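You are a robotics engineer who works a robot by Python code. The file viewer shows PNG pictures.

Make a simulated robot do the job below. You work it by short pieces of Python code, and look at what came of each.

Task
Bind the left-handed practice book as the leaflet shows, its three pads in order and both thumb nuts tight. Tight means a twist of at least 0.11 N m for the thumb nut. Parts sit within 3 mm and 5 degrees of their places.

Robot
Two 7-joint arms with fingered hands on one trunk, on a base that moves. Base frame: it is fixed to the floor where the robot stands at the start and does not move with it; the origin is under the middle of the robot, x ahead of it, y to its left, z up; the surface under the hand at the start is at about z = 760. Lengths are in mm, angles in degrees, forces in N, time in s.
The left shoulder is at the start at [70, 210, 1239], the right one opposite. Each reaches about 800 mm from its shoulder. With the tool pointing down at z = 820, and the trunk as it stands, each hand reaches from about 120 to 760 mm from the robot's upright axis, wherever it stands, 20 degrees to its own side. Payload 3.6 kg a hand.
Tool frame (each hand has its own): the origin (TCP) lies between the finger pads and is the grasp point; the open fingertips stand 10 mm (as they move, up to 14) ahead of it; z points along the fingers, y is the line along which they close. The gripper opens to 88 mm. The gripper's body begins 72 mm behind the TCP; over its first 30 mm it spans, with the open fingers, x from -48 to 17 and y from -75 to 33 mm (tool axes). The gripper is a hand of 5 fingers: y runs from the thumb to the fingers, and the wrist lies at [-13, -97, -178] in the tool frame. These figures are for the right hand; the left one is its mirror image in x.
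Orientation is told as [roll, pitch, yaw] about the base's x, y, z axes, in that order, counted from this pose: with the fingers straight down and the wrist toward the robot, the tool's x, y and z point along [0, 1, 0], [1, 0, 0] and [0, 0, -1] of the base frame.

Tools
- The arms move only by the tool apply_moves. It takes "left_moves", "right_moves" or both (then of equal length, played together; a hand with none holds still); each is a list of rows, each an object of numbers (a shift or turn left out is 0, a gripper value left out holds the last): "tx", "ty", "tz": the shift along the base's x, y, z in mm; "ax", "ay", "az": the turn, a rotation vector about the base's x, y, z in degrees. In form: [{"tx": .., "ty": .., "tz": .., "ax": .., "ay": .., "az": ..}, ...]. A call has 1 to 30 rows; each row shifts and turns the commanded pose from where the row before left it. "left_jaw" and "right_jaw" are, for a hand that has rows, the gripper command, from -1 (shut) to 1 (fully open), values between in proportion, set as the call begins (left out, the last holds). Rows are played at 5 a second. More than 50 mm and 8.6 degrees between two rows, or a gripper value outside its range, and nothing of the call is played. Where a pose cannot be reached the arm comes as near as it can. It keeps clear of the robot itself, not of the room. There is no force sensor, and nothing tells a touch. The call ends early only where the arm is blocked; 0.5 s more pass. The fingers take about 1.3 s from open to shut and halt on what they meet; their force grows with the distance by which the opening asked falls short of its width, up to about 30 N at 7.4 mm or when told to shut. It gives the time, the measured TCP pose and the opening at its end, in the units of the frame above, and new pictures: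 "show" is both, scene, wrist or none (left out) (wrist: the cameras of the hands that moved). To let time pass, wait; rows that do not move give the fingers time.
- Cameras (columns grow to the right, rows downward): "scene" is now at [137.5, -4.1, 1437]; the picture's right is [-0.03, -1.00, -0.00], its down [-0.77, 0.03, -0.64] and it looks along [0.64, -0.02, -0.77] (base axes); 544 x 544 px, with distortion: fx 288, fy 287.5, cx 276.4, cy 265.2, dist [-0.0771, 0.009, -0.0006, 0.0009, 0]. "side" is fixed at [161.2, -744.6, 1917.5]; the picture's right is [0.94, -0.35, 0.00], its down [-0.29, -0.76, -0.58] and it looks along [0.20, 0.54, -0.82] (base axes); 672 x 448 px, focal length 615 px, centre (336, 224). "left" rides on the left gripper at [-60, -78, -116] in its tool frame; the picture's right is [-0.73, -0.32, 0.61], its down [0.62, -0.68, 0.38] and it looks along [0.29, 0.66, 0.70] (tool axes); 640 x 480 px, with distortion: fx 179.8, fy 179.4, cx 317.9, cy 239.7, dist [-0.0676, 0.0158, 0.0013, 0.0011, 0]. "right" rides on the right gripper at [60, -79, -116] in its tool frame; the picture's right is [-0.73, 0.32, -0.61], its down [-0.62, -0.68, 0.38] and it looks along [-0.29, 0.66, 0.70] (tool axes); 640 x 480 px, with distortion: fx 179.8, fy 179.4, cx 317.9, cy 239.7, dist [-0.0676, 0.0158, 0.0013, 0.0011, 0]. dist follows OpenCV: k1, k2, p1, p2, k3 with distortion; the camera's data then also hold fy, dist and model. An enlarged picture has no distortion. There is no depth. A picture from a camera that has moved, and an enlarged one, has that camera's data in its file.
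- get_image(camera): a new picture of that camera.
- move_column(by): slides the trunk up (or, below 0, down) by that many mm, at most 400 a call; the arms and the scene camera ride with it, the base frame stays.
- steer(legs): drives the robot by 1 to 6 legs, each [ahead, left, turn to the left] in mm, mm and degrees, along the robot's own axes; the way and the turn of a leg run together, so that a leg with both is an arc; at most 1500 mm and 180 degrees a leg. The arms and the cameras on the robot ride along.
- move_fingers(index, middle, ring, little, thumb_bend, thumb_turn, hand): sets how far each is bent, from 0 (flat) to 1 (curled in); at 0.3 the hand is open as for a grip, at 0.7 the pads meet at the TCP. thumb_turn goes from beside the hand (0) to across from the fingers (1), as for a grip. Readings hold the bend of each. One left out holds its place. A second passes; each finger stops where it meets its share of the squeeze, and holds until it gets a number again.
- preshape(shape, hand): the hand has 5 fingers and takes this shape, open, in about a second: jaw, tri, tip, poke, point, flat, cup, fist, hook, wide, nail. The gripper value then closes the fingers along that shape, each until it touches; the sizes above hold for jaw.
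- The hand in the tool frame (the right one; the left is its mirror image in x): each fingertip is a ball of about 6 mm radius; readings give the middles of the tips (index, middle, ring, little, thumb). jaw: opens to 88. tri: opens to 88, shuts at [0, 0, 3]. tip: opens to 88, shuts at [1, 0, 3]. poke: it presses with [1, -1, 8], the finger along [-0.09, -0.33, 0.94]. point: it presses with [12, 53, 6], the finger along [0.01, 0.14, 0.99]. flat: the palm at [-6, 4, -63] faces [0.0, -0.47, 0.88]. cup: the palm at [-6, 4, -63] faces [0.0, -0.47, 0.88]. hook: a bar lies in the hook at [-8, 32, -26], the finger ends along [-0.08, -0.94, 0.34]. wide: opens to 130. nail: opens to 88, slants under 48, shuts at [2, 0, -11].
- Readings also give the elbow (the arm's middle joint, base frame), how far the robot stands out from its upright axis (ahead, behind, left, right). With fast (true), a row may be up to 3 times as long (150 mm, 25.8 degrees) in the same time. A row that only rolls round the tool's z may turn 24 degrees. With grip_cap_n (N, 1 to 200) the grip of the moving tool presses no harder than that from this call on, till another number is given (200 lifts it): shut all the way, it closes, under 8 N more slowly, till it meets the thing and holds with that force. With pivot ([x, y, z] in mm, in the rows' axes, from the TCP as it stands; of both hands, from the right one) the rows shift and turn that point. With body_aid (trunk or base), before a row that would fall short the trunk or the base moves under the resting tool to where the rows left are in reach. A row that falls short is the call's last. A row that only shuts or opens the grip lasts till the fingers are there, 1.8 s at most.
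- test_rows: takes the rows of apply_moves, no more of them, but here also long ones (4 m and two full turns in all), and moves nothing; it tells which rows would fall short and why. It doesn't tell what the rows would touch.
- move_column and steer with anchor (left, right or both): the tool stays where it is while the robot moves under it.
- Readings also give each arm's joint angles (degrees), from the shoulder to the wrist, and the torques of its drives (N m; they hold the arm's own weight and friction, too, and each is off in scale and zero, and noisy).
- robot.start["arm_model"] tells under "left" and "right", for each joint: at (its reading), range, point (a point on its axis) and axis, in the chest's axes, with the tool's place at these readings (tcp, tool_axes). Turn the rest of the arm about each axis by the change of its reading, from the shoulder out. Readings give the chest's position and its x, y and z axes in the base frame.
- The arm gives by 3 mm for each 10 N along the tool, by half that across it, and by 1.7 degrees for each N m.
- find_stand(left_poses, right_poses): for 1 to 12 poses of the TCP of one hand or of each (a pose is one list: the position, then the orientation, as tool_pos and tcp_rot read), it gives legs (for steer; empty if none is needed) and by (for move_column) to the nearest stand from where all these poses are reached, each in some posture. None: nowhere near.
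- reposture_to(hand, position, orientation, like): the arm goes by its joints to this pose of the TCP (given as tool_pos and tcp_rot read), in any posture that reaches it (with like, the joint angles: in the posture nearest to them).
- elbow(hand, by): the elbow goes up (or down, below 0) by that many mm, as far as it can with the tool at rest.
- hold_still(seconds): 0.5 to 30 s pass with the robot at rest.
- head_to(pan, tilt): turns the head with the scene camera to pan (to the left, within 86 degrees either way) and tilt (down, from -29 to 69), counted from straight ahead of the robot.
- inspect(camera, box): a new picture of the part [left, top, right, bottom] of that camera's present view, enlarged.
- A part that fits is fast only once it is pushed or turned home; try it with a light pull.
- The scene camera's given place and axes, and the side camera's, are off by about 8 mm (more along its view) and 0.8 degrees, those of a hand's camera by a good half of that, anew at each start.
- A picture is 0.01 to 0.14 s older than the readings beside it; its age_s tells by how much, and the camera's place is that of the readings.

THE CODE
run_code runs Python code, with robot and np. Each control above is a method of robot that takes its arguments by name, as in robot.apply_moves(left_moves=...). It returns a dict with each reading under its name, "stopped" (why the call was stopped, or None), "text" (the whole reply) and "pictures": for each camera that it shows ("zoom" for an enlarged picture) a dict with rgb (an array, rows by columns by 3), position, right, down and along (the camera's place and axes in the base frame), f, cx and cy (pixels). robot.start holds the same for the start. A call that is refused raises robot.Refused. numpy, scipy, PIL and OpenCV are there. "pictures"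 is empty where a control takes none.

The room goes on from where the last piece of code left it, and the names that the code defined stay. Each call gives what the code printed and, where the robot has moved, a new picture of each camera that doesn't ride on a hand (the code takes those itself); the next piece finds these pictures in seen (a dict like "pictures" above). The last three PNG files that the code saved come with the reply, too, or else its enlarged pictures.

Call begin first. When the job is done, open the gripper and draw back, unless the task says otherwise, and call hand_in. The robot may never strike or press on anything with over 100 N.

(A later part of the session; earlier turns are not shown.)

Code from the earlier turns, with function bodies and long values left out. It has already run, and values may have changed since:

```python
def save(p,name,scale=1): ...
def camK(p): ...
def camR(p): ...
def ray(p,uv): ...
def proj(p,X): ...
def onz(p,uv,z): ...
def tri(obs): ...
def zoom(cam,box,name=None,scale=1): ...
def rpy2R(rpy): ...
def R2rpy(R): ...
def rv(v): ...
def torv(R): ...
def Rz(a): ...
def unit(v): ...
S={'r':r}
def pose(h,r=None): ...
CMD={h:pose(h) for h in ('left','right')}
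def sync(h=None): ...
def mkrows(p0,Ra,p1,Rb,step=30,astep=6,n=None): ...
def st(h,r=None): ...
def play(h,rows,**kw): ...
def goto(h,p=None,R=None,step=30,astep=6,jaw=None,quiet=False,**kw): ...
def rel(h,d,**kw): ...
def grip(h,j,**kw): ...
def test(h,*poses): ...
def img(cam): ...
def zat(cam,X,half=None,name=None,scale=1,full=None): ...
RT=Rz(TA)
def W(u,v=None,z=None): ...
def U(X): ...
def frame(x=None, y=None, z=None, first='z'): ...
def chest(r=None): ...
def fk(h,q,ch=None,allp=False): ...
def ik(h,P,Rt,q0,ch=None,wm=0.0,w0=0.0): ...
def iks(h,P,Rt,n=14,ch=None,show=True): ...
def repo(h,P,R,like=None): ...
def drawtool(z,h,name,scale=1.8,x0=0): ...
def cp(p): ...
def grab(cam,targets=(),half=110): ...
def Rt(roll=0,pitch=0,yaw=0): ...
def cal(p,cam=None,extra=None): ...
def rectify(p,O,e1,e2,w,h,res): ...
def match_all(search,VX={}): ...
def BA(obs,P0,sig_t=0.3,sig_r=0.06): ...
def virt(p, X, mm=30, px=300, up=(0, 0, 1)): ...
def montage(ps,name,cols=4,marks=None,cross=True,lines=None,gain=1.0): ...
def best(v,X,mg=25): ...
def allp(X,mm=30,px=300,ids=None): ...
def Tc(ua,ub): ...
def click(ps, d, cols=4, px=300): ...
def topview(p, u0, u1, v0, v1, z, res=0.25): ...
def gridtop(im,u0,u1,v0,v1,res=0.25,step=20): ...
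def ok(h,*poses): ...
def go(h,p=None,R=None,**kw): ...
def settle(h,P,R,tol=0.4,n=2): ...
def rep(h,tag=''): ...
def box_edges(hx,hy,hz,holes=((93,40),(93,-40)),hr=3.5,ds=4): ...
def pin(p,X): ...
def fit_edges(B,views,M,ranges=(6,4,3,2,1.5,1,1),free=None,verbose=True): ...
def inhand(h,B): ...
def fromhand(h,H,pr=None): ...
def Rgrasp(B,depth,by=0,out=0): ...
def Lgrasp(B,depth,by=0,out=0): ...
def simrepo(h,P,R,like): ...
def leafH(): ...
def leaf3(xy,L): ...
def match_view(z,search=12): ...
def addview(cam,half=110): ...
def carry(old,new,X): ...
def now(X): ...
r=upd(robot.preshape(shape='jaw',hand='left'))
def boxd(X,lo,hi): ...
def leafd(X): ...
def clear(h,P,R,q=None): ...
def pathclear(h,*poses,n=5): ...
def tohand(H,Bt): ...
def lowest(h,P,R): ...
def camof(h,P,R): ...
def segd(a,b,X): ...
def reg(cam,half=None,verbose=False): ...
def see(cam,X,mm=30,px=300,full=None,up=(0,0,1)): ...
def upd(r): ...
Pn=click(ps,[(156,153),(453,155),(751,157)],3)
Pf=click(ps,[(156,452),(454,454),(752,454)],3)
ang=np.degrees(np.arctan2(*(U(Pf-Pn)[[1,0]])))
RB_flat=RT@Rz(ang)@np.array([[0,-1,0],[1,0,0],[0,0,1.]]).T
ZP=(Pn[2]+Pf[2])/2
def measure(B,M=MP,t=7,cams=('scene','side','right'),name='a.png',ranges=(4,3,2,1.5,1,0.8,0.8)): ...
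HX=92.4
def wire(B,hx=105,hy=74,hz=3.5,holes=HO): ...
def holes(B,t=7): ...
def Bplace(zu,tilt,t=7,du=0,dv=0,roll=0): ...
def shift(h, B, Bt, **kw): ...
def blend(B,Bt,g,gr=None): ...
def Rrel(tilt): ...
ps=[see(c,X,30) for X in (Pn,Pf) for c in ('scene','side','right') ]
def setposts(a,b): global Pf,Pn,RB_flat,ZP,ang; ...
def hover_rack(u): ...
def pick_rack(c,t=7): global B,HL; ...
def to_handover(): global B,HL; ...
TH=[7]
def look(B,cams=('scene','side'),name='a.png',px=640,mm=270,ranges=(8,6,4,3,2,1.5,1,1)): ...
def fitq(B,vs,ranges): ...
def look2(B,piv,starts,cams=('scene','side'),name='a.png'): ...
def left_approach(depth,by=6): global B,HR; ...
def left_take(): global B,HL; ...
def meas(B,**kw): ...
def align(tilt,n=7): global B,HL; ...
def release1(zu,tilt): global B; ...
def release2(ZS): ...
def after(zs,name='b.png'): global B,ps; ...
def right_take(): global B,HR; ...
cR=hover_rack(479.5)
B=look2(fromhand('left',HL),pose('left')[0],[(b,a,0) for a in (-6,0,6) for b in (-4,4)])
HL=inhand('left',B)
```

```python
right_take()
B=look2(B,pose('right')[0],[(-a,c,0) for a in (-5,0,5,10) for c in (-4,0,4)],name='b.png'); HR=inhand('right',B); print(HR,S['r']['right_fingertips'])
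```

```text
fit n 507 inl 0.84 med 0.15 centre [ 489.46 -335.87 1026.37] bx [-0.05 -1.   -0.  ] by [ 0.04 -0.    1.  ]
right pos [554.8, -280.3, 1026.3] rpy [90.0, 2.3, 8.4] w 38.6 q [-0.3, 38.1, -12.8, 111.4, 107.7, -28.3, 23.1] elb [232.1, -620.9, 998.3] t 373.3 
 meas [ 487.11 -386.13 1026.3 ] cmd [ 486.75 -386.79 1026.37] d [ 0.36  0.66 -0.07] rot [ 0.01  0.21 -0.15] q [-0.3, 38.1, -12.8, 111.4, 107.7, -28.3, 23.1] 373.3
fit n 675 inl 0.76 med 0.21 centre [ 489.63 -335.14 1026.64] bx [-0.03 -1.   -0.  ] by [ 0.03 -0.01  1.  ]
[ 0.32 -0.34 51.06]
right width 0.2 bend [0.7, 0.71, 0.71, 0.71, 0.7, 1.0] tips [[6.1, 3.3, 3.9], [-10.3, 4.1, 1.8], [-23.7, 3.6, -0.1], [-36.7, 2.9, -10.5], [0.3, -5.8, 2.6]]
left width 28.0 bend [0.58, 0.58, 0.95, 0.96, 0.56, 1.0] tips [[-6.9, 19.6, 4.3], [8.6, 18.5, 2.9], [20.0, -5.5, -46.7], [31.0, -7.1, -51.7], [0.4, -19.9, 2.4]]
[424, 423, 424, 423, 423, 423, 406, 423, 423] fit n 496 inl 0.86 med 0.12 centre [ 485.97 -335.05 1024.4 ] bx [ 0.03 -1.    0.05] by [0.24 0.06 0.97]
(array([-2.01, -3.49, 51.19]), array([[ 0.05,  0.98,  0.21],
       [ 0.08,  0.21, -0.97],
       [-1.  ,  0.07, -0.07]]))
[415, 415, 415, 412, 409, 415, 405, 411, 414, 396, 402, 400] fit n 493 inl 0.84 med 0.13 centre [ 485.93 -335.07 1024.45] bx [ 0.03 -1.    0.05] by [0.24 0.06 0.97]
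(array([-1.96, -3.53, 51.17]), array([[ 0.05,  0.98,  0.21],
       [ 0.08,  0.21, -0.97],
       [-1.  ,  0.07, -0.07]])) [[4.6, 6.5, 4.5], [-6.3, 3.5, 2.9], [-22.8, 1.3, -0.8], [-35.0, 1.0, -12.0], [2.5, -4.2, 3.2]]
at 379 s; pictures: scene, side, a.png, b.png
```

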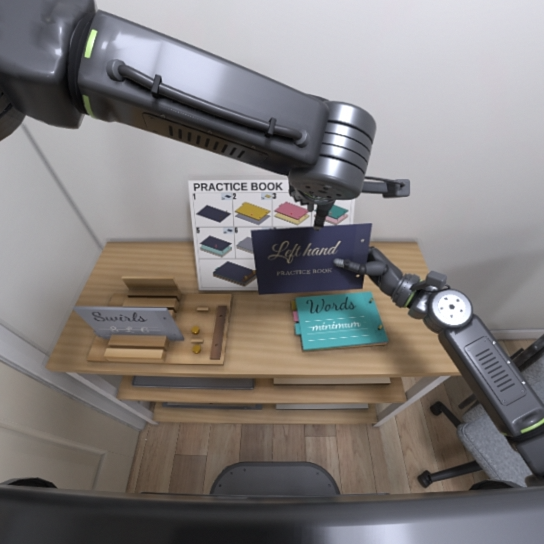

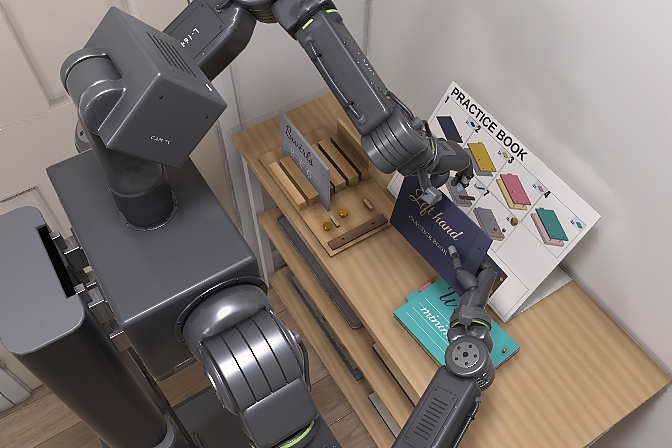

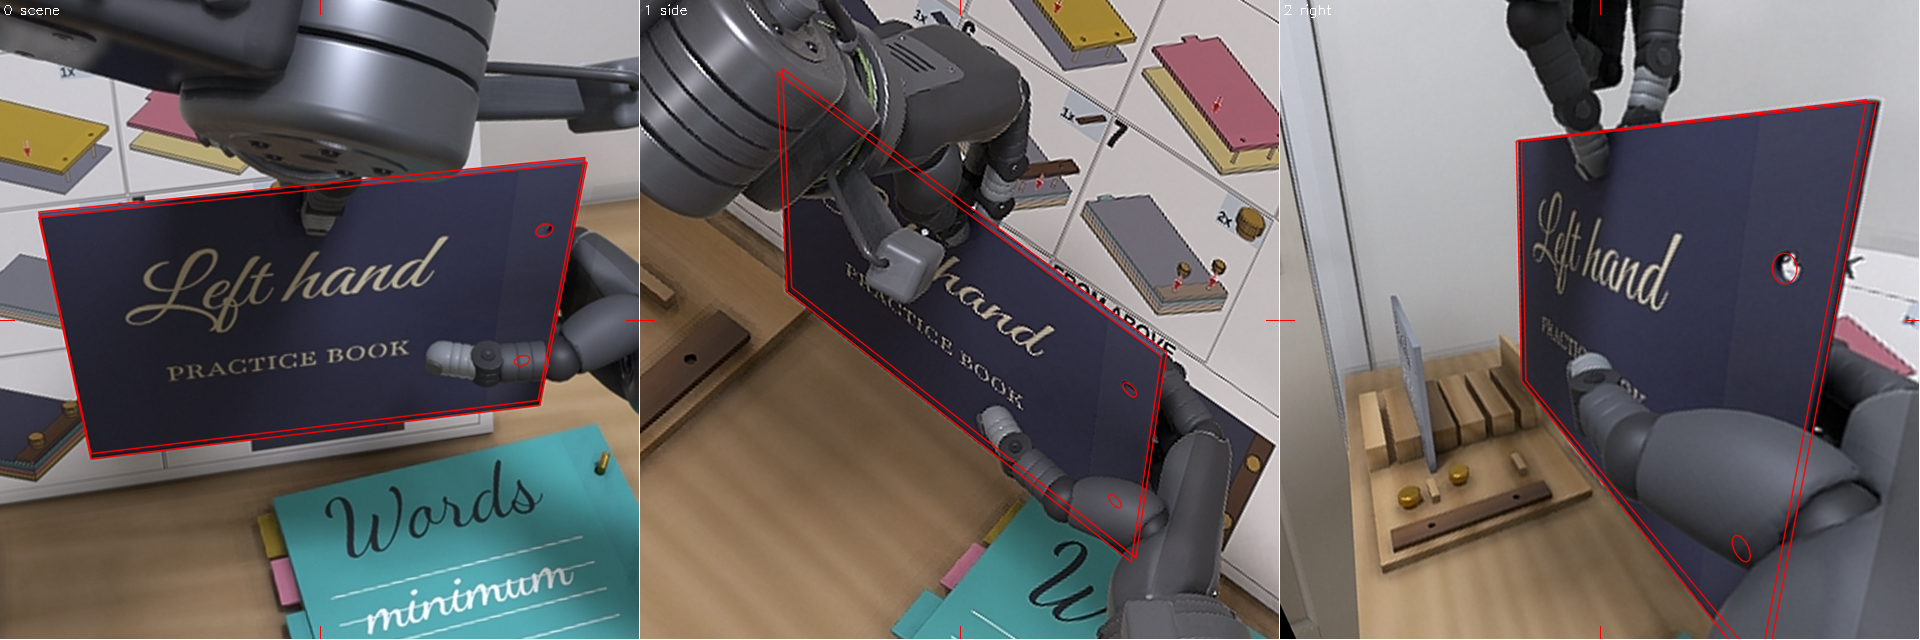

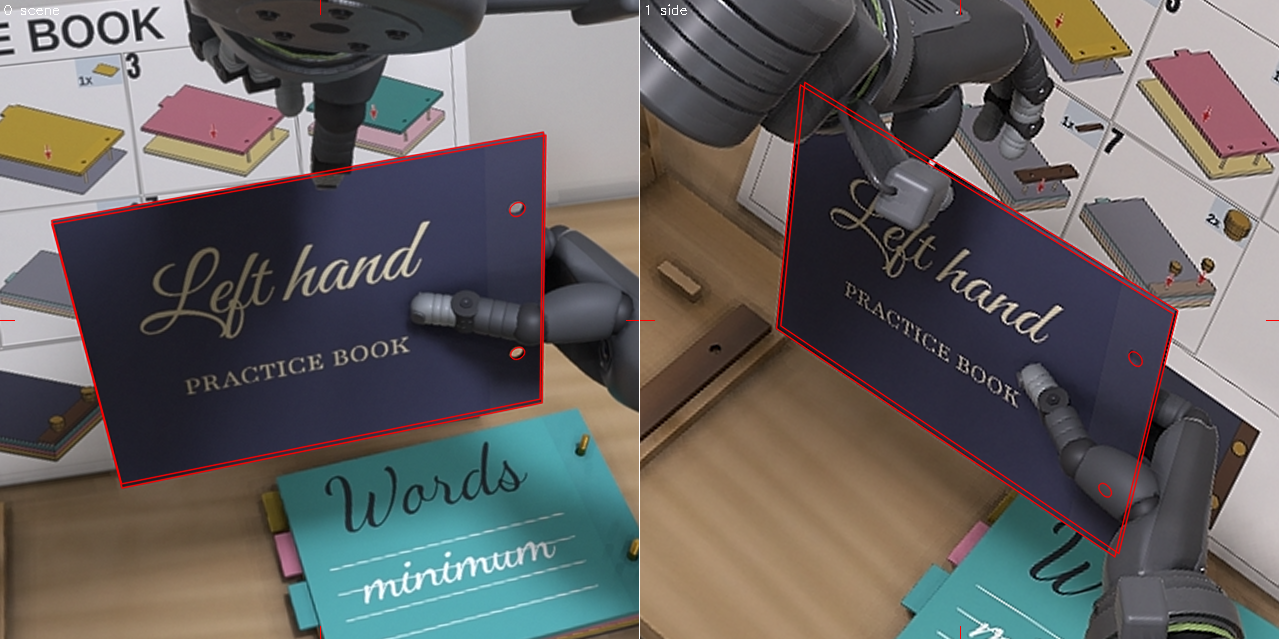

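```python
left_approach(48)
```

```text
left width 39.1 bend [0.52, 0.52, 0.52, 0.52, 0.52, 1.0] tips [[-5.0, 25.7, 3.3], [9.0, 25.0, 2.9], [22.8, 26.3, 0.7], [35.6, 27.8, -10.0], [0.4, -26.5, 1.7]]
[463, 463] fit n 514 inl 0.90 med 0.12 centre [ 489.98 -332.63 1028.27] bx [ 0.   -1.    0.01] by [-0.04  0.01  1.  ]
left clear {'rack': (45, 0), 'wall': (65, 'fa1.0')} q [ 31.  55. -60. 109.  32.  12. 110.]
fit n 512 inl 0.91 med 0.13 centre [ 490.48 -333.77 1028.1 ] bx [ 0.   -1.    0.01] by [-0.04  0.01  1.  ]
left pos [537.2, -172.4, 1032.6] rpy [-90.4, -2.3, 11.8] w 39.2 q [26.7, 38.7, -54.3, 109.2, 10.5, -1.2, 121.6] elb [173.2, 161.3, 1023.7] t 391.2 
 meas [ 491.56 -276.9  1032.6 ] cmd [ 490.18 -276.73 1033.7 ] d [ 1.38 -0.17 -1.1 ] rot [-0.01 -0.05  0.12] q [26.7, 38.7, -54.3, 109.2, 10.5, -1.2, 121.6] 391.2
fit n 707 inl 0.83 med 0.17 centre [ 490.01 -334.16 1028.2 ] bx [ 0.   -1.    0.01] by [-0.04  0.01  1.  ]
[ 4.72 -1.93 57.22]
at 391 s; pictures: scene, side, a.png
```

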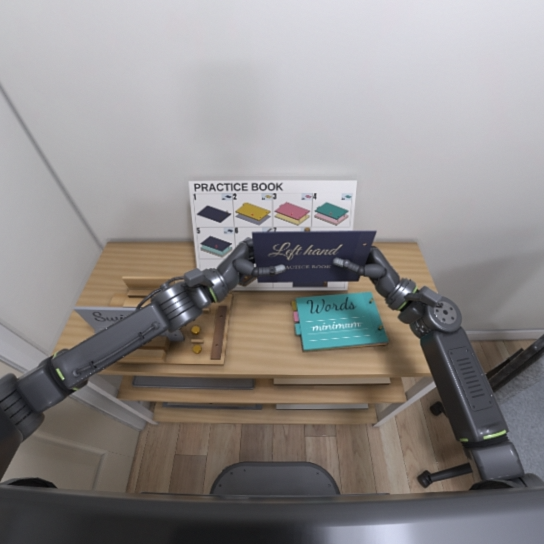

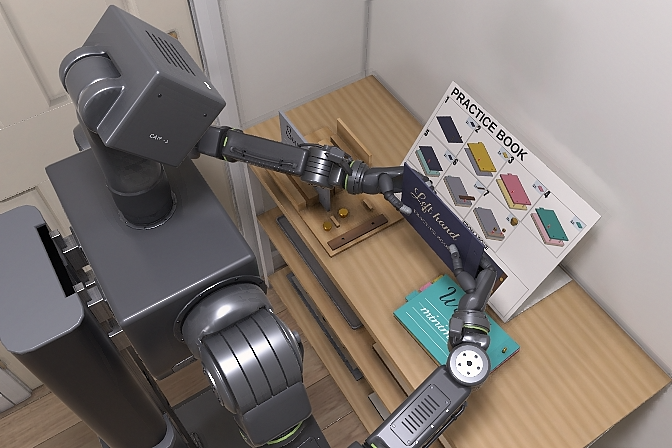

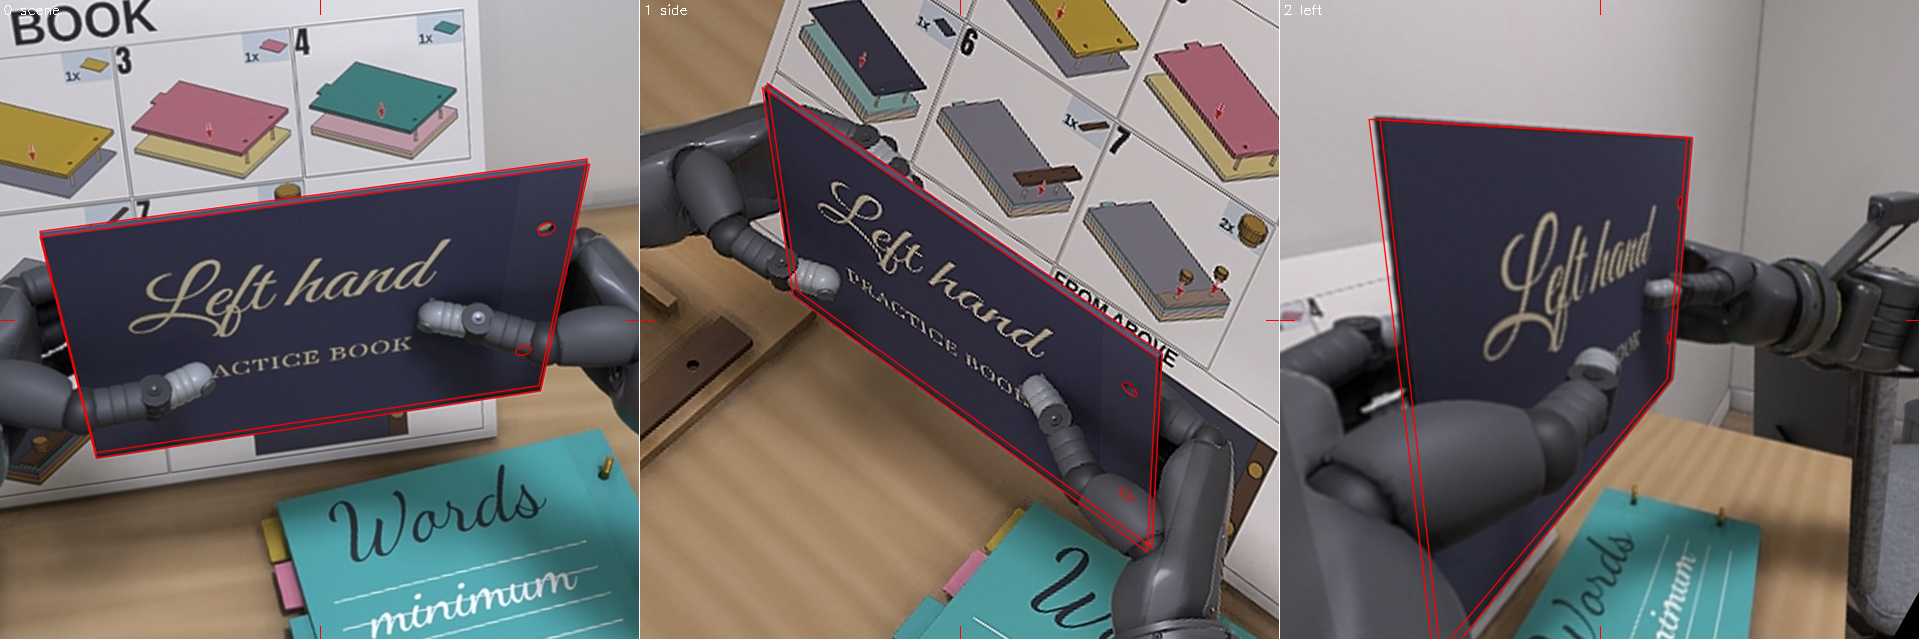

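```python
left_take()
for tilt in (12,14,16): print(tilt,lowest('left',*tohand(HL,Bplace(ZP-7,tilt,3))))
```

```text
left width 0.1 bend [0.71, 0.71, 0.71, 0.72, 0.69, 1.0] tips [[-4.4, 2.7, 2.6], [9.2, 2.8, 3.0], [22.9, 2.7, 0.6], [35.7, 1.0, -10.8], [-1.1, -6.2, 2.2]]
right width 39.1 bend [0.52, 0.52, 0.52, 0.52, 0.52, 1.0] tips [[4.7, 25.2, 3.9], [-9.3, 25.1, 2.7], [-24.4, 25.4, -0.6], [-35.1, 27.9, -9.7], [-0.9, -26.8, 1.8]]
left pos [552.6, -193.0, 997.3] rpy [55.1, 89.8, 160.9] w 0.1 q [61.4, 37.7, -78.3, 99.4, 98.4, -42.0, 139.3] elb [272.7, 170.3, 1121.3] t 400.2 
right pos [642.8, -476.2, 819.9] rpy [61.5, -22.2, 3.4] w 13.6 q [12.7, 26.0, 11.2, 48.7, 116.5, -62.7, -54.8] elb [279.6, -565.5, 981.1] t 404.3 
[424, 145, 158, 132, 424, 424, 424, 168] fit n 565 inl 0.75 med 0.14 centre [ 499.09 -356.19 1001.49] bx [ 0.04 -1.    0.03] by [ 0.98  0.04 -0.21]
(array([ 7.47, -4.54, 55.41]), array([[ 0.03, -0.98, -0.21],
       [-0.03,  0.21, -0.98],
       [ 1.  ,  0.04, -0.02]])) [[-5.0, 3.7, 2.7], [11.4, 2.4, 3.0], [22.7, -0.4, -0.6], [35.4, -0.4, -11.2], [-0.2, -6.4, 1.6]]
12 [(3, array([ 502., -299.,  805.])), (4, array([ 464., -305.,  802.])), (7, array([ 499., -343.,  786.])), (8, array([ 511., -342.,  798.])), (9, array([ 484., -342.,  788.])), (10, array([ 469., -337.,  793.]))]
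14 [(3, array([ 502., -300.,  813.])), (4, array([ 464., -306.,  810.])), (7, array([ 499., -343.,  793.])), (8, array([ 511., -342.,  804.])), (9, array([ 484., -342.,  794.])), (10, array([ 469., -337.,  799.]))]
16 [(3, array([ 502., -301.,  821.])), (4, array([ 465., -307.,  818.])), (7, array([ 499., -344.,  799.])), (8, array([ 511., -343.,  810.])), (9, array([ 484., -343.,  801.])), (10, array([ 469., -338.,  806.]))]
at 404 s; pictures: scene, side, a.png
```

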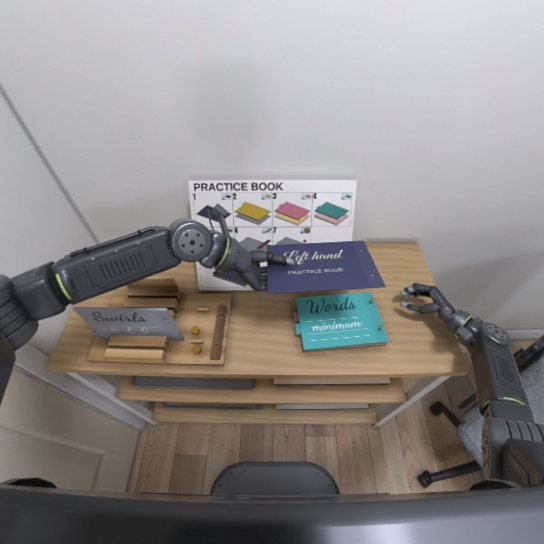

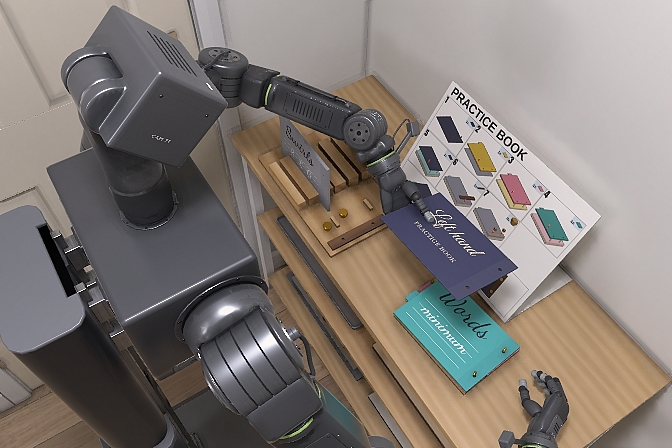

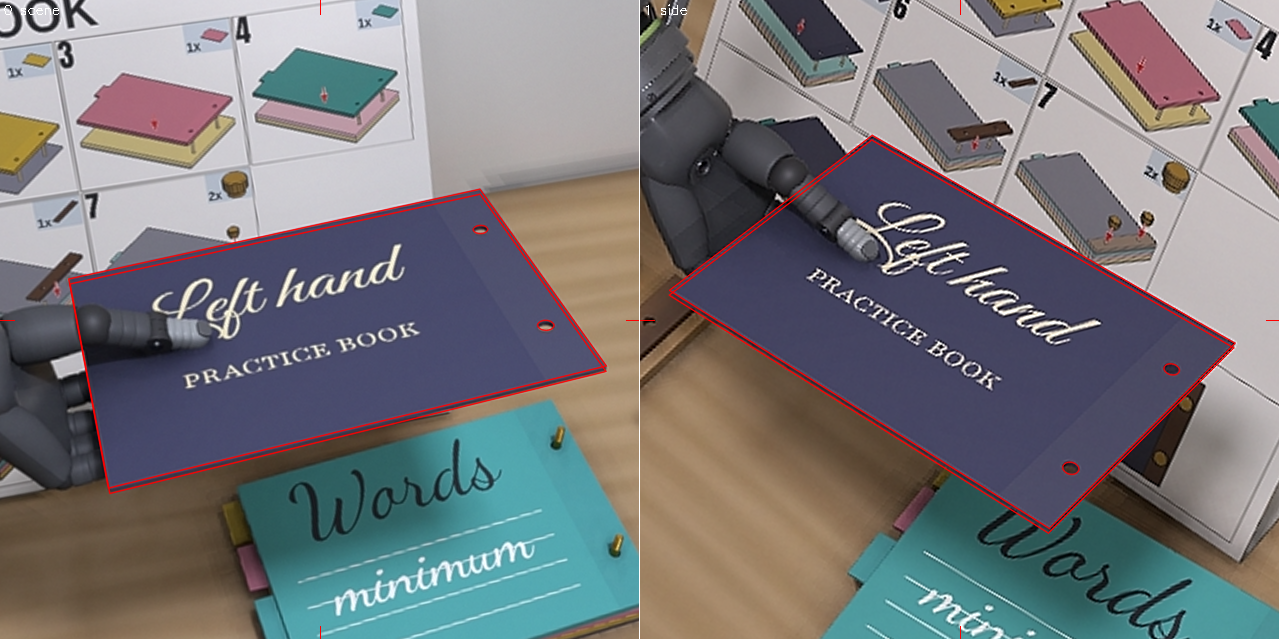

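```python
align(13)
```

```text
left clear {'table': (52, 7), 'rack': (72, 'fa0.5')} q [ 52.  17. -84.  80.  61. -39. 150.]
fit n 551 inl 0.89 med 0.14 centre [ 504.25 -433.33  890.57] bx [ 0.08 -0.97 -0.24] by [1.   0.08 0.03]
fit n 1270 inl 0.84 med 0.16 centre [ 501.78 -434.35  840.29] bx [ 0.07 -0.97 -0.24] by [1.   0.07 0.01]
holes near/far (right,far,up): [[0.21, 0.57, 14.43], [0.22, 0.74, 14.81]] tilt 13.7
fit n 1268 inl 0.83 med 0.14 centre [ 501.36 -433.28  833.29] bx [ 0.07 -0.97 -0.23] by [ 1.    0.07 -0.  ]
holes near/far (right,far,up): [[-0.76, 0.02, 8.31], [-0.77, 0.19, 7.88]] tilt 13.4
fit n 1274 inl 0.84 med 0.16 centre [ 500.75 -433.75  828.94] bx [ 0.07 -0.96 -0.26] by [1.   0.07 0.02]
holes near/far (right,far,up): [[-1.27, -0.55, 0.41], [-0.85, -0.4, 1.73]] tilt 15.1
fit n 1271 inl 0.84 med 0.16 centre [ 500.95 -433.93  828.47] bx [ 0.07 -0.96 -0.25] by [1.   0.07 0.02]
holes near/far (right,far,up): [[-0.95, -0.37, 0.42], [-0.46, -0.22, 1.97]] tilt 14.7
fit n 1272 inl 0.85 med 0.15 centre [ 501.16 -432.91  829.5 ] bx [ 0.07 -0.97 -0.24] by [1.   0.07 0.01]
holes near/far (right,far,up): [[-1.55, -0.42, 3.38], [-1.14, -0.25, 3.7]] tilt 13.8
fit n 1277 inl 0.84 med 0.16 centre [ 500.7  -433.67  828.38] bx [ 0.07 -0.97 -0.24] by [1.   0.07 0.01]
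holes near/far (right,far,up): [[-0.85, -0.94, 2.21], [-0.42, -0.78, 2.52]] tilt 13.9
fit n 1276 inl 0.84 med 0.15 centre [ 501.34 -433.6   828.71] bx [ 0.07 -0.97 -0.23] by [1.   0.08 0.  ]
holes near/far (right,far,up): [[-0.38, 0.43, 3.16], [-0.64, 0.6, 3.32]] tilt 13.5
aligned
 meas [ 503.13 -378.7   840.7 ] cmd [ 501.18 -378.67  841.77] d [ 1.95 -0.04 -1.07] rot [0.4  0.15 0.33] q [55.8, 17.5, -92.2, 78.2, 71.7, -30.7, 148.7] 415.4
at 415 s; pictures: scene, side, a.png
```

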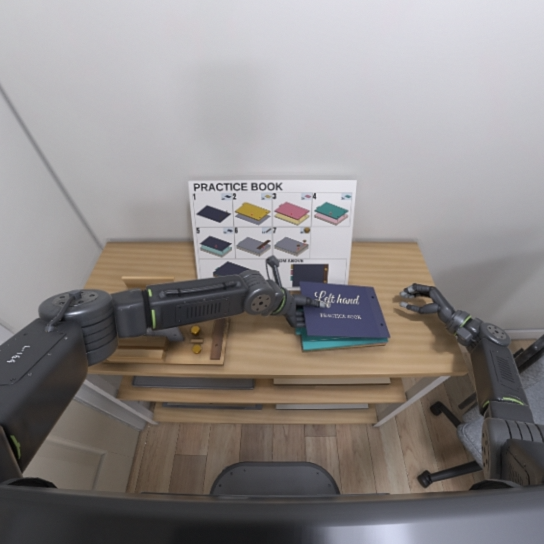

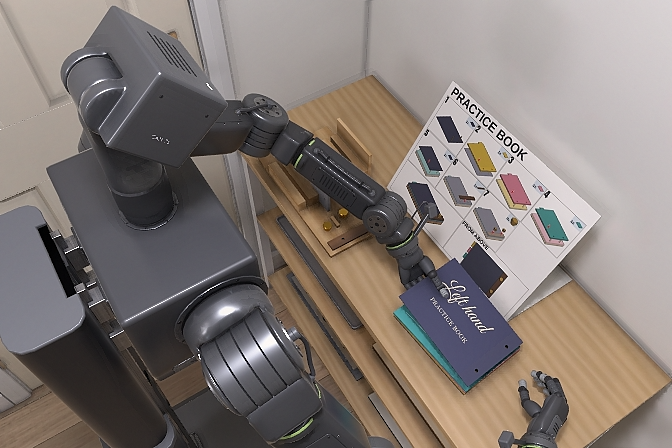

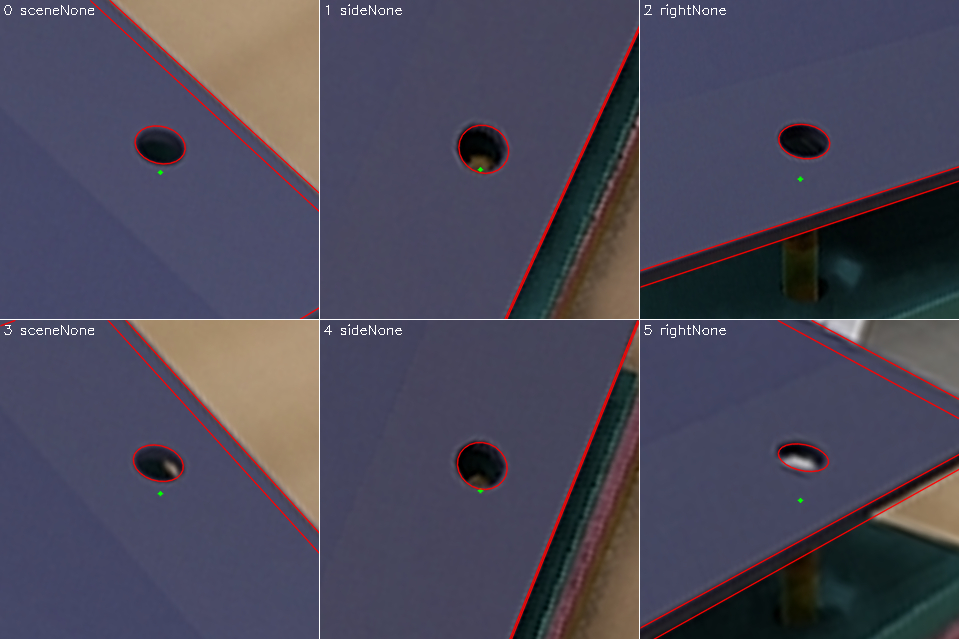

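```python
rel('left',W(-0.3,0,-8),step=2,quiet=True); upd(robot.hold_still(seconds=0.5))
B=meas(fromhand('left',HL)); HL=inhand('left',B); rep('left'); print(lowest('left',*pose('left')))
```

```text
fit n 1285 inl 0.84 med 0.16 centre [ 501.41 -433.78  820.51] bx [ 0.07 -0.97 -0.23] by [1.   0.08 0.  ]
holes near/far (right,far,up): [[-0.21, 0.5, -5.12], [-0.49, 0.67, -4.96]] tilt 13.6
 meas [ 502.74 -378.11  832.1 ] cmd [ 500.88 -378.67  833.77] d [ 1.86  0.55 -1.67] rot [0.39 0.13 0.43] q [55.0, 16.9, -92.3, 76.6, 72.4, -29.9, 147.0] 417.3
[(3, array([ 501., -299.,  808.])), (4, array([ 463., -306.,  807.])), (7, array([ 496., -344.,  791.])), (8, array([ 509., -342.,  802.])), (9, array([ 482., -343.,  793.])), (10, array([ 467., -338.,  799.]))]
at 417 s; pictures: scene, side, a.png
```

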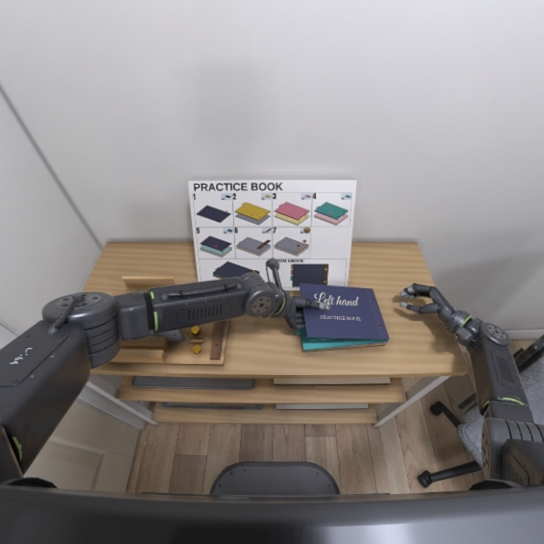

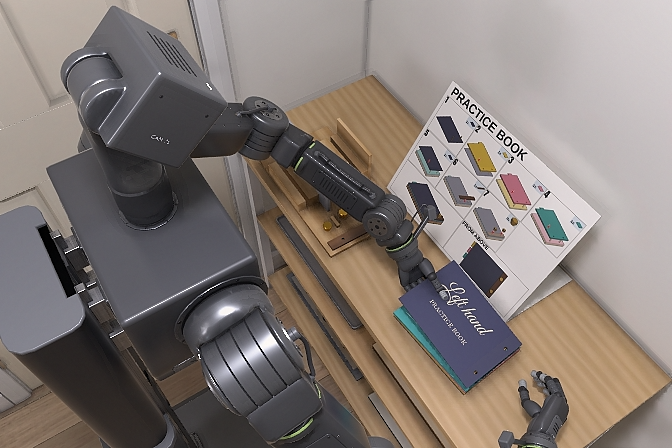

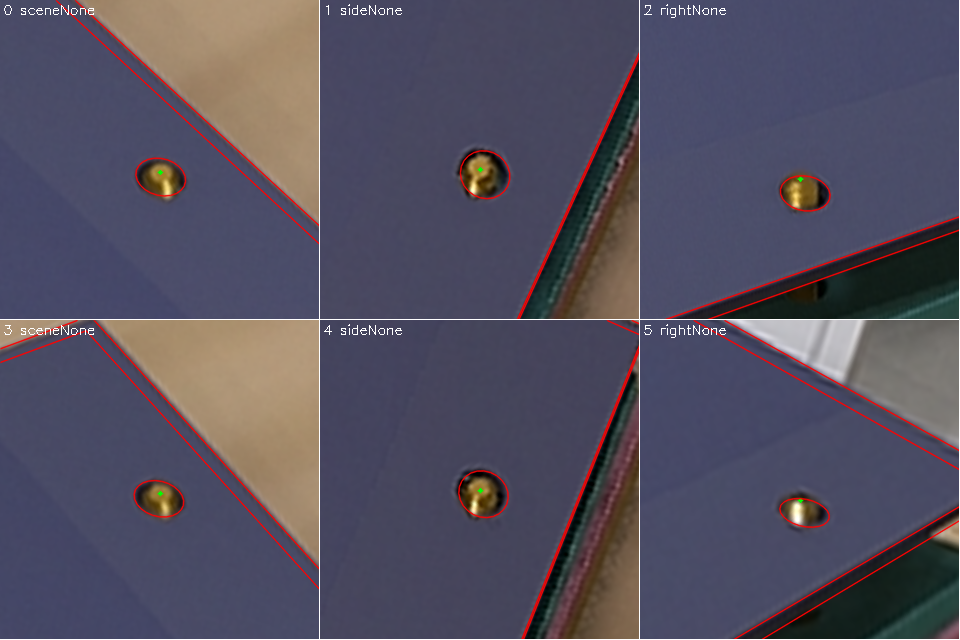

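```python
def release2(ZS):
    bx=RB_flat[:,0]; p,R=CMD['left']; dz=p[2]-pose('left')[0][2]
    go('left',np.r_[(p-bx*8)[:2],ZS+54+dz],Rrel(16),step=3,astep=3,quiet=True)
    go('left',np.r_[(p-bx*18)[:2],ZS+58+dz],Rrel(22),step=3,astep=2,jaw=1,quiet=True); upd(robot.hold_still(seconds=0.5))
    p,R=pose('left'); print([U(p+R@t).round(0) for t in S['r']['left_fingertips']])
    v1=[see(c,W(503,-420,790),290,500) for c in ('scene','side','right')]
    go('left',CMD['left'][0]-bx*50+[0,0,-2],step=5,quiet=True); upd(robot.hold_still(seconds=0.5))
    v1+=[see(c,W(503,-420,790),290,500) for c in ('scene','side','right')]; montage(v1,'b.png',cols=3)
release1(-11,14.8); release2(784); after(784,'c.png')
```

```text
fit n 1286 inl 0.83 med 0.18 centre [ 501.62 -433.74  817.19] bx [ 0.07 -0.97 -0.25] by [1.   0.07 0.  ]
holes near/far (right,far,up): [[-0.99, -0.09, -9.86], [-0.56, 0.08, -9.78]] tilt 14.5
[(3, array([ 502., -299.,  807.])), (4, array([ 464., -306.,  806.])), (7, array([ 498., -345.,  790.])), (8, array([ 510., -343.,  800.])), (9, array([ 483., -343.,  792.])), (10, array([ 469., -338.,  797.]))]
[array([ 505., -346.,  796.]), array([ 491., -347.,  795.]), array([ 477., -345.,  796.]), array([ 463., -331.,  804.]), array([ 503., -381.,  889.])]
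fit n 890 inl 0.81 med 0.16 centre [ 501.32 -431.85  785.58] bx [ 0.07 -1.   -0.  ] by [1.   0.07 0.01]
[[  0.65   0.16 -18.57]
 [  0.66   0.32 -18.13]] 0.02127841658384184
at 428 s; pictures: scene, side, a.png, b.png, c.png
```

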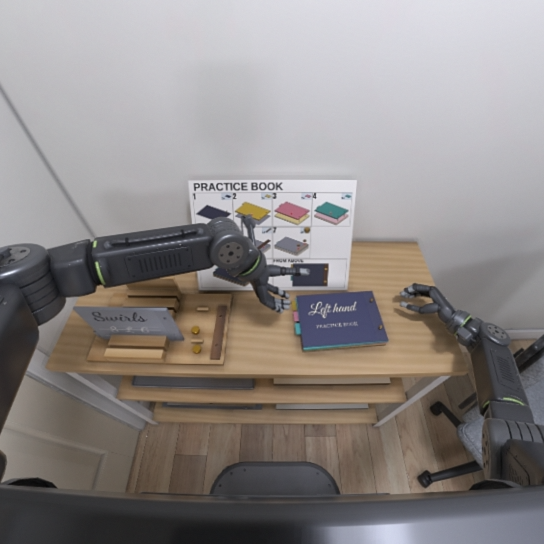

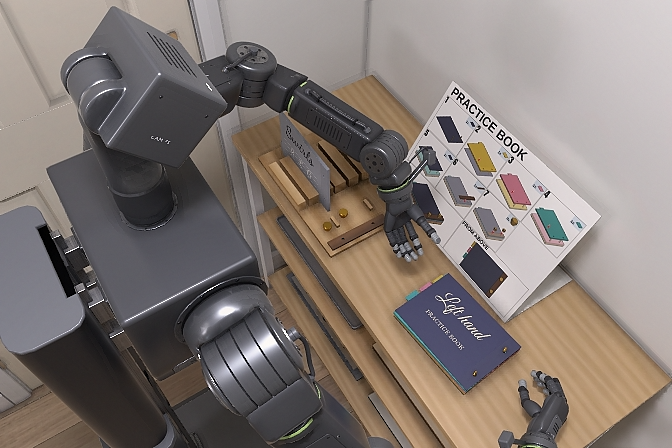

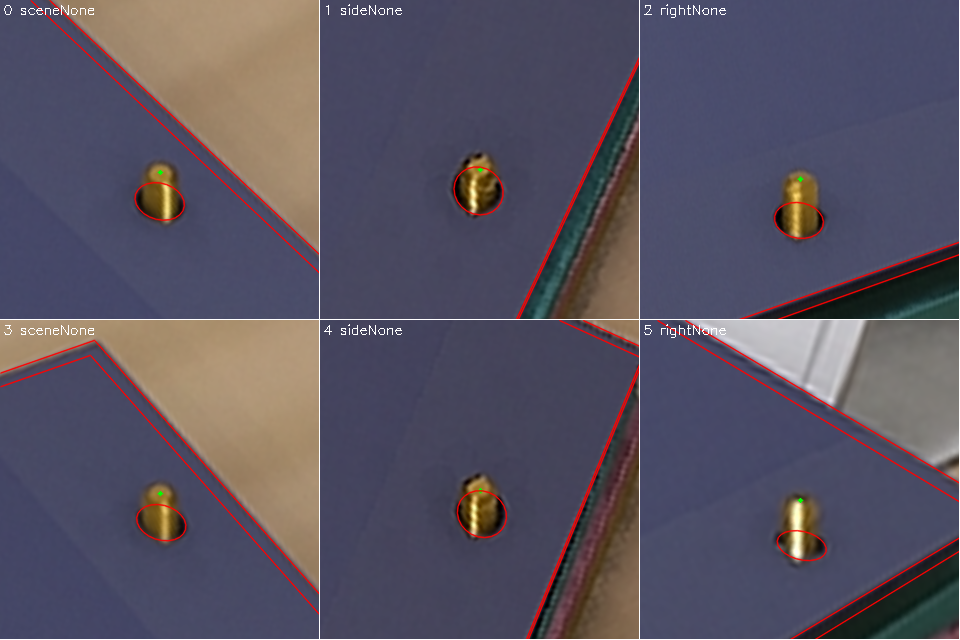

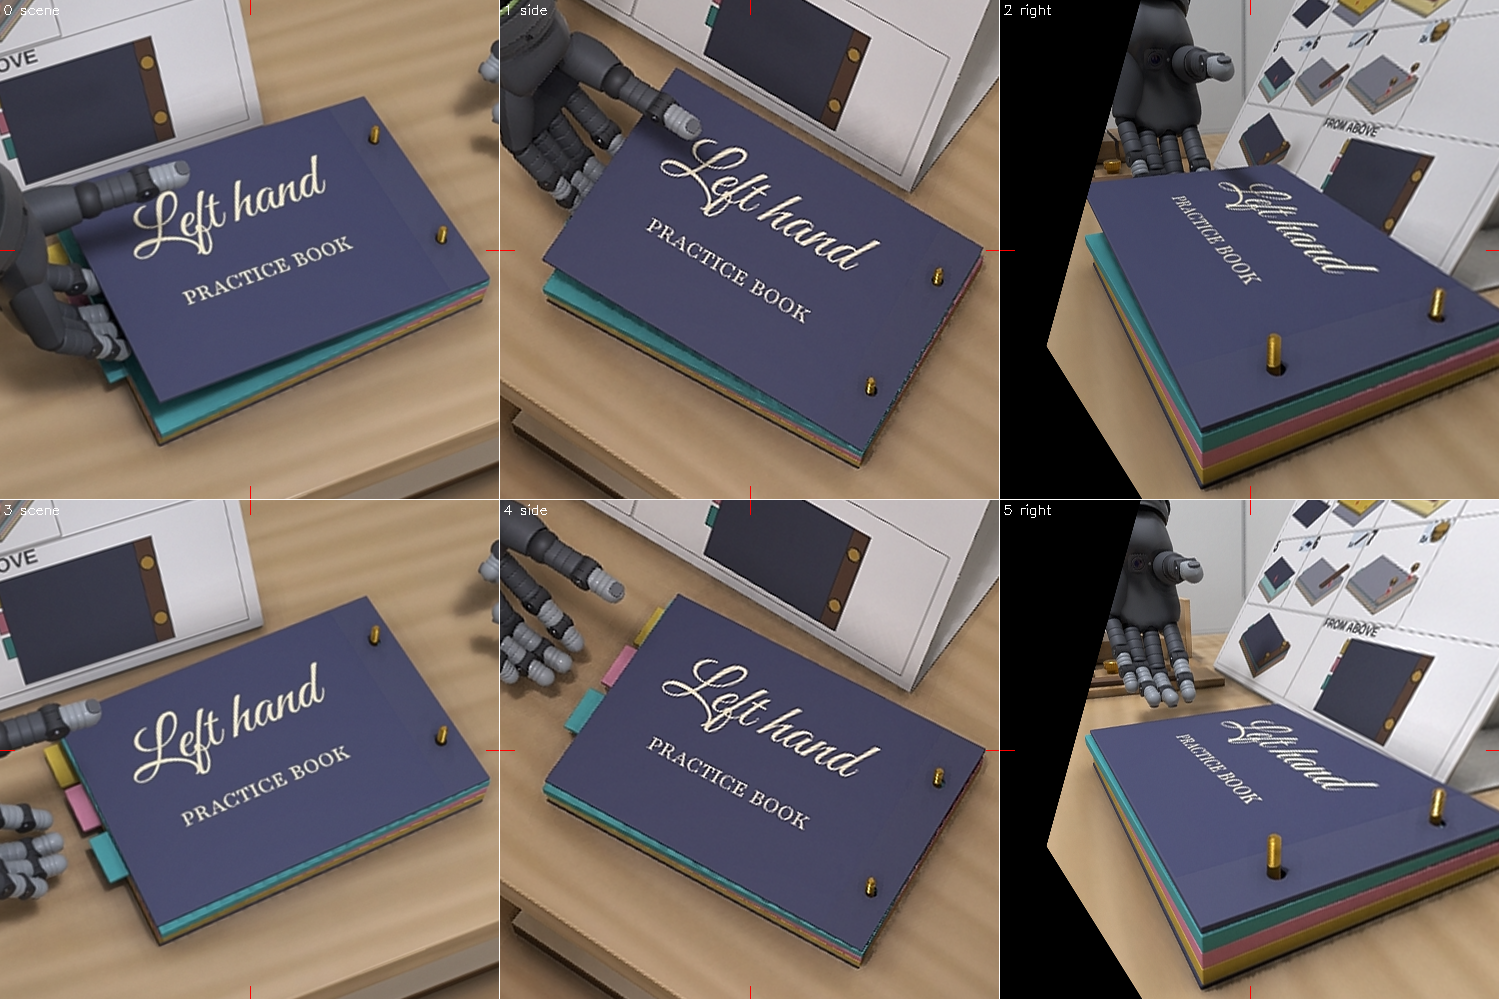

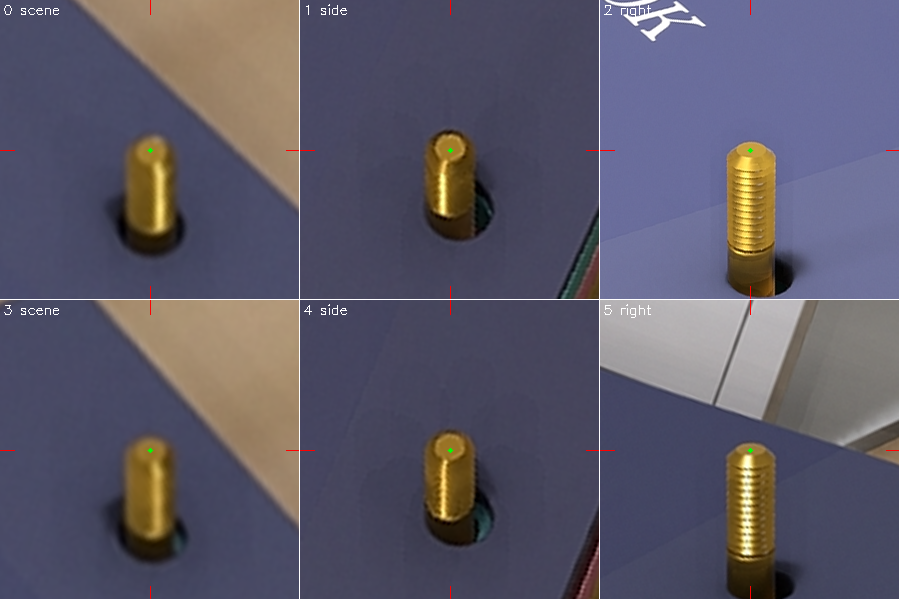

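```python
C0=(Pn+Pf)/2-RB_flat[:,0]*HX; C0[2]=0
def BK(x,y,z): return C0+RB_flat@np.array([x,y,z],float)
Rq=Rt(-10,-22,ang)
go('left',BK(-80,-100,900),Rq,step=30,astep=8)
r=upd(robot.preshape(shape='poke',hand='left')); print(r['left_fingertips'],r['left_bend'])
tip=np.array(r['left_fingertips'][0])
print([U(BK(-80,-92,780.5)+Rq@(np.array(t)-tip)).round(0) for t in r['left_fingertips']])
pathclear('left',(BK(-80,-92,780.5)-Rq@tip,Rq))
```

```text
left hand would fall short: row 10 (row 10: joint 2, 6 at its end (1 is at the shoulder); short by 8.0 mm and 6.0 degrees; another posture of the arm reaches the last pose; with body_aid the robot looks for a place from which the rows are in reach)
Traceback (most recent call last):
  File "code82", line 5, in <module>
    go('left',BK(-80,-100,900),Rq,step=30,astep=8)
    ~~^^^^^^^^^^^^^^^^^^^^^^^^^^^^^^^^^^^^^^^^^^^^
  File "code21", line 18, in go
    ok(h,(p,R)); return goto(h,p,R,**kw)
    ~~^^^^^^^^^
  File "code21", line 15, in ok
    if 'short' in t: print(t); raise RuntimeError('unreachable')
                               ^^^^^^^^^^^^^^^^^^^^^^^^^^^^^^^^^
RuntimeError: unreachable
at 428 s; pictures: scene, side
```

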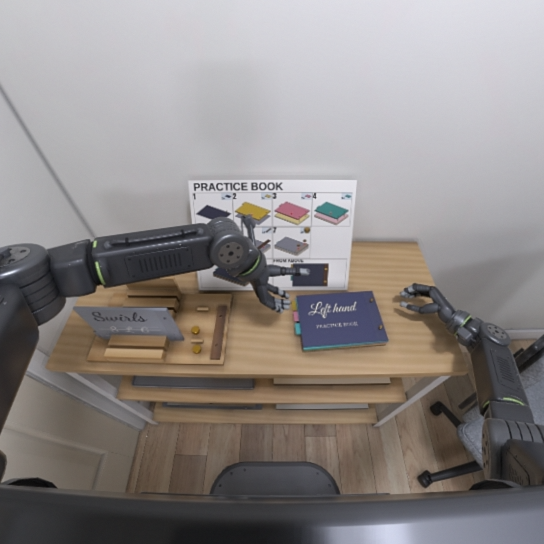

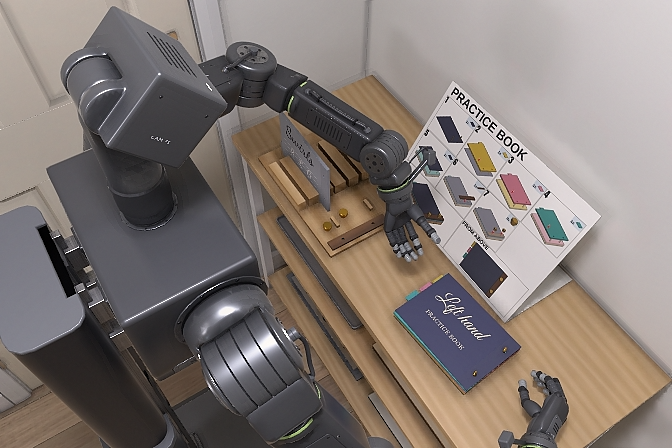

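```python
Rq=RT@rv([0,-18,0])@rpy2R([0,0,-55])
iks('left',BK(-80,-92,781),Rq)
go('left',BK(-90,-100,900),Rq,step=30,astep=8)
r=upd(robot.preshape(shape='poke',hand='left')); print(r['left_fingertips'],r['left_bend'])
tip=np.array(r['left_fingertips'][0])
print([U(BK(-80,-92,780.5)+Rq@(np.array(t)-tip)).round(0) for t in r['left_fingertips']])
pathclear('left',(BK(-80,-92,780.5)-Rq@tip,Rq))
```

```text
q [ 22.  14. -71.  96.  -5. -49.  21.] margin 32 elbow [194.  -2. 963.] wrist [ 305. -271.  936.]
left pos [458.4, -262.4, 897.1] rpy [14.8, -10.0, -44.5] w 82.5 q [80.7, 12.8, -119.9, 117.9, 10.7, -62.1, 77.6] elb [368.1, 67.5, 1178.3] t 433.0 
[[-2.1, 4.2, 3.8], [7.8, -1.3, -34.9], [21.1, -5.8, -43.5], [32.2, -7.7, -46.7], [-9.9, 1.1, -33.3]] [0.69, 0.9, 0.92, 0.92, 1.0, 0.95]
[array([ 403., -358.,  780.]), array([ 396., -348.,  819.]), array([ 401., -337.,  830.]), array([ 408., -329.,  835.]), array([ 384., -360.,  813.])]
left clear {'table': (48, 8)} q [  62.   11. -120.   98.   -4.  -52.   76.]
at 435 s; pictures: scene, side
```

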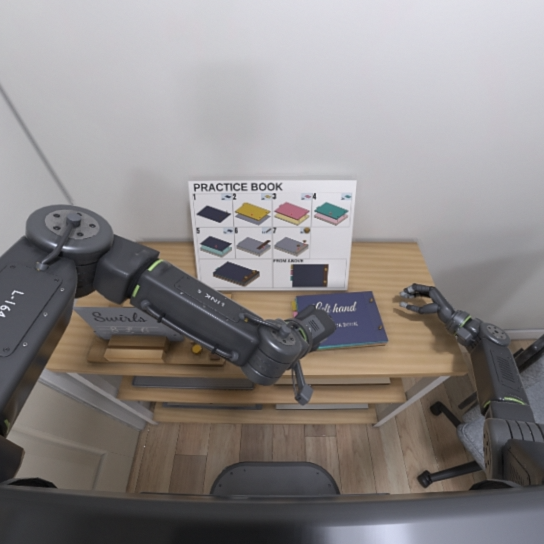

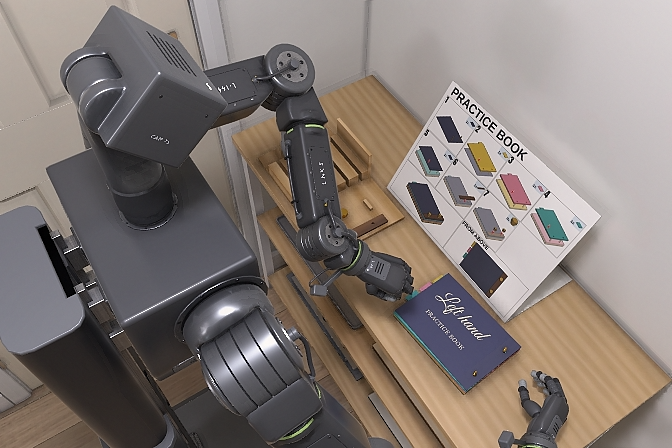

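```python
def tipto(X,**kw): go('left',X-Rq@tip,Rq,quiet=True,**kw); p,R=pose('left'); print('tip',RB_flat.T@(p+R@np.array(S['r']['left_fingertips'][0])-C0))
tipto(BK(-85,-92,810),step=25); tipto(BK(-85,-90,780.5),step=8); tipto(BK(-85,-85,780.5),step=2)
ps=[see(c,BK(-88,-76,780),60,450) for c in ('side','right','left')]
tipto(BK(-85,-81,780.5),step=1)
ps+=[see(c,BK(-88,-76,780),60,450) for c in ('side','right','left')]
montage(ps,'a.png',cols=3,gain=1.4)
```

```text
tip [-89.68 -94.04 810.27]
tip [-88.59 -91.64 779.57]
tip [-88.29 -85.8  779.97]
tip [-89.16 -81.65 780.89]
at 439 s; pictures: scene, side, a.png
```

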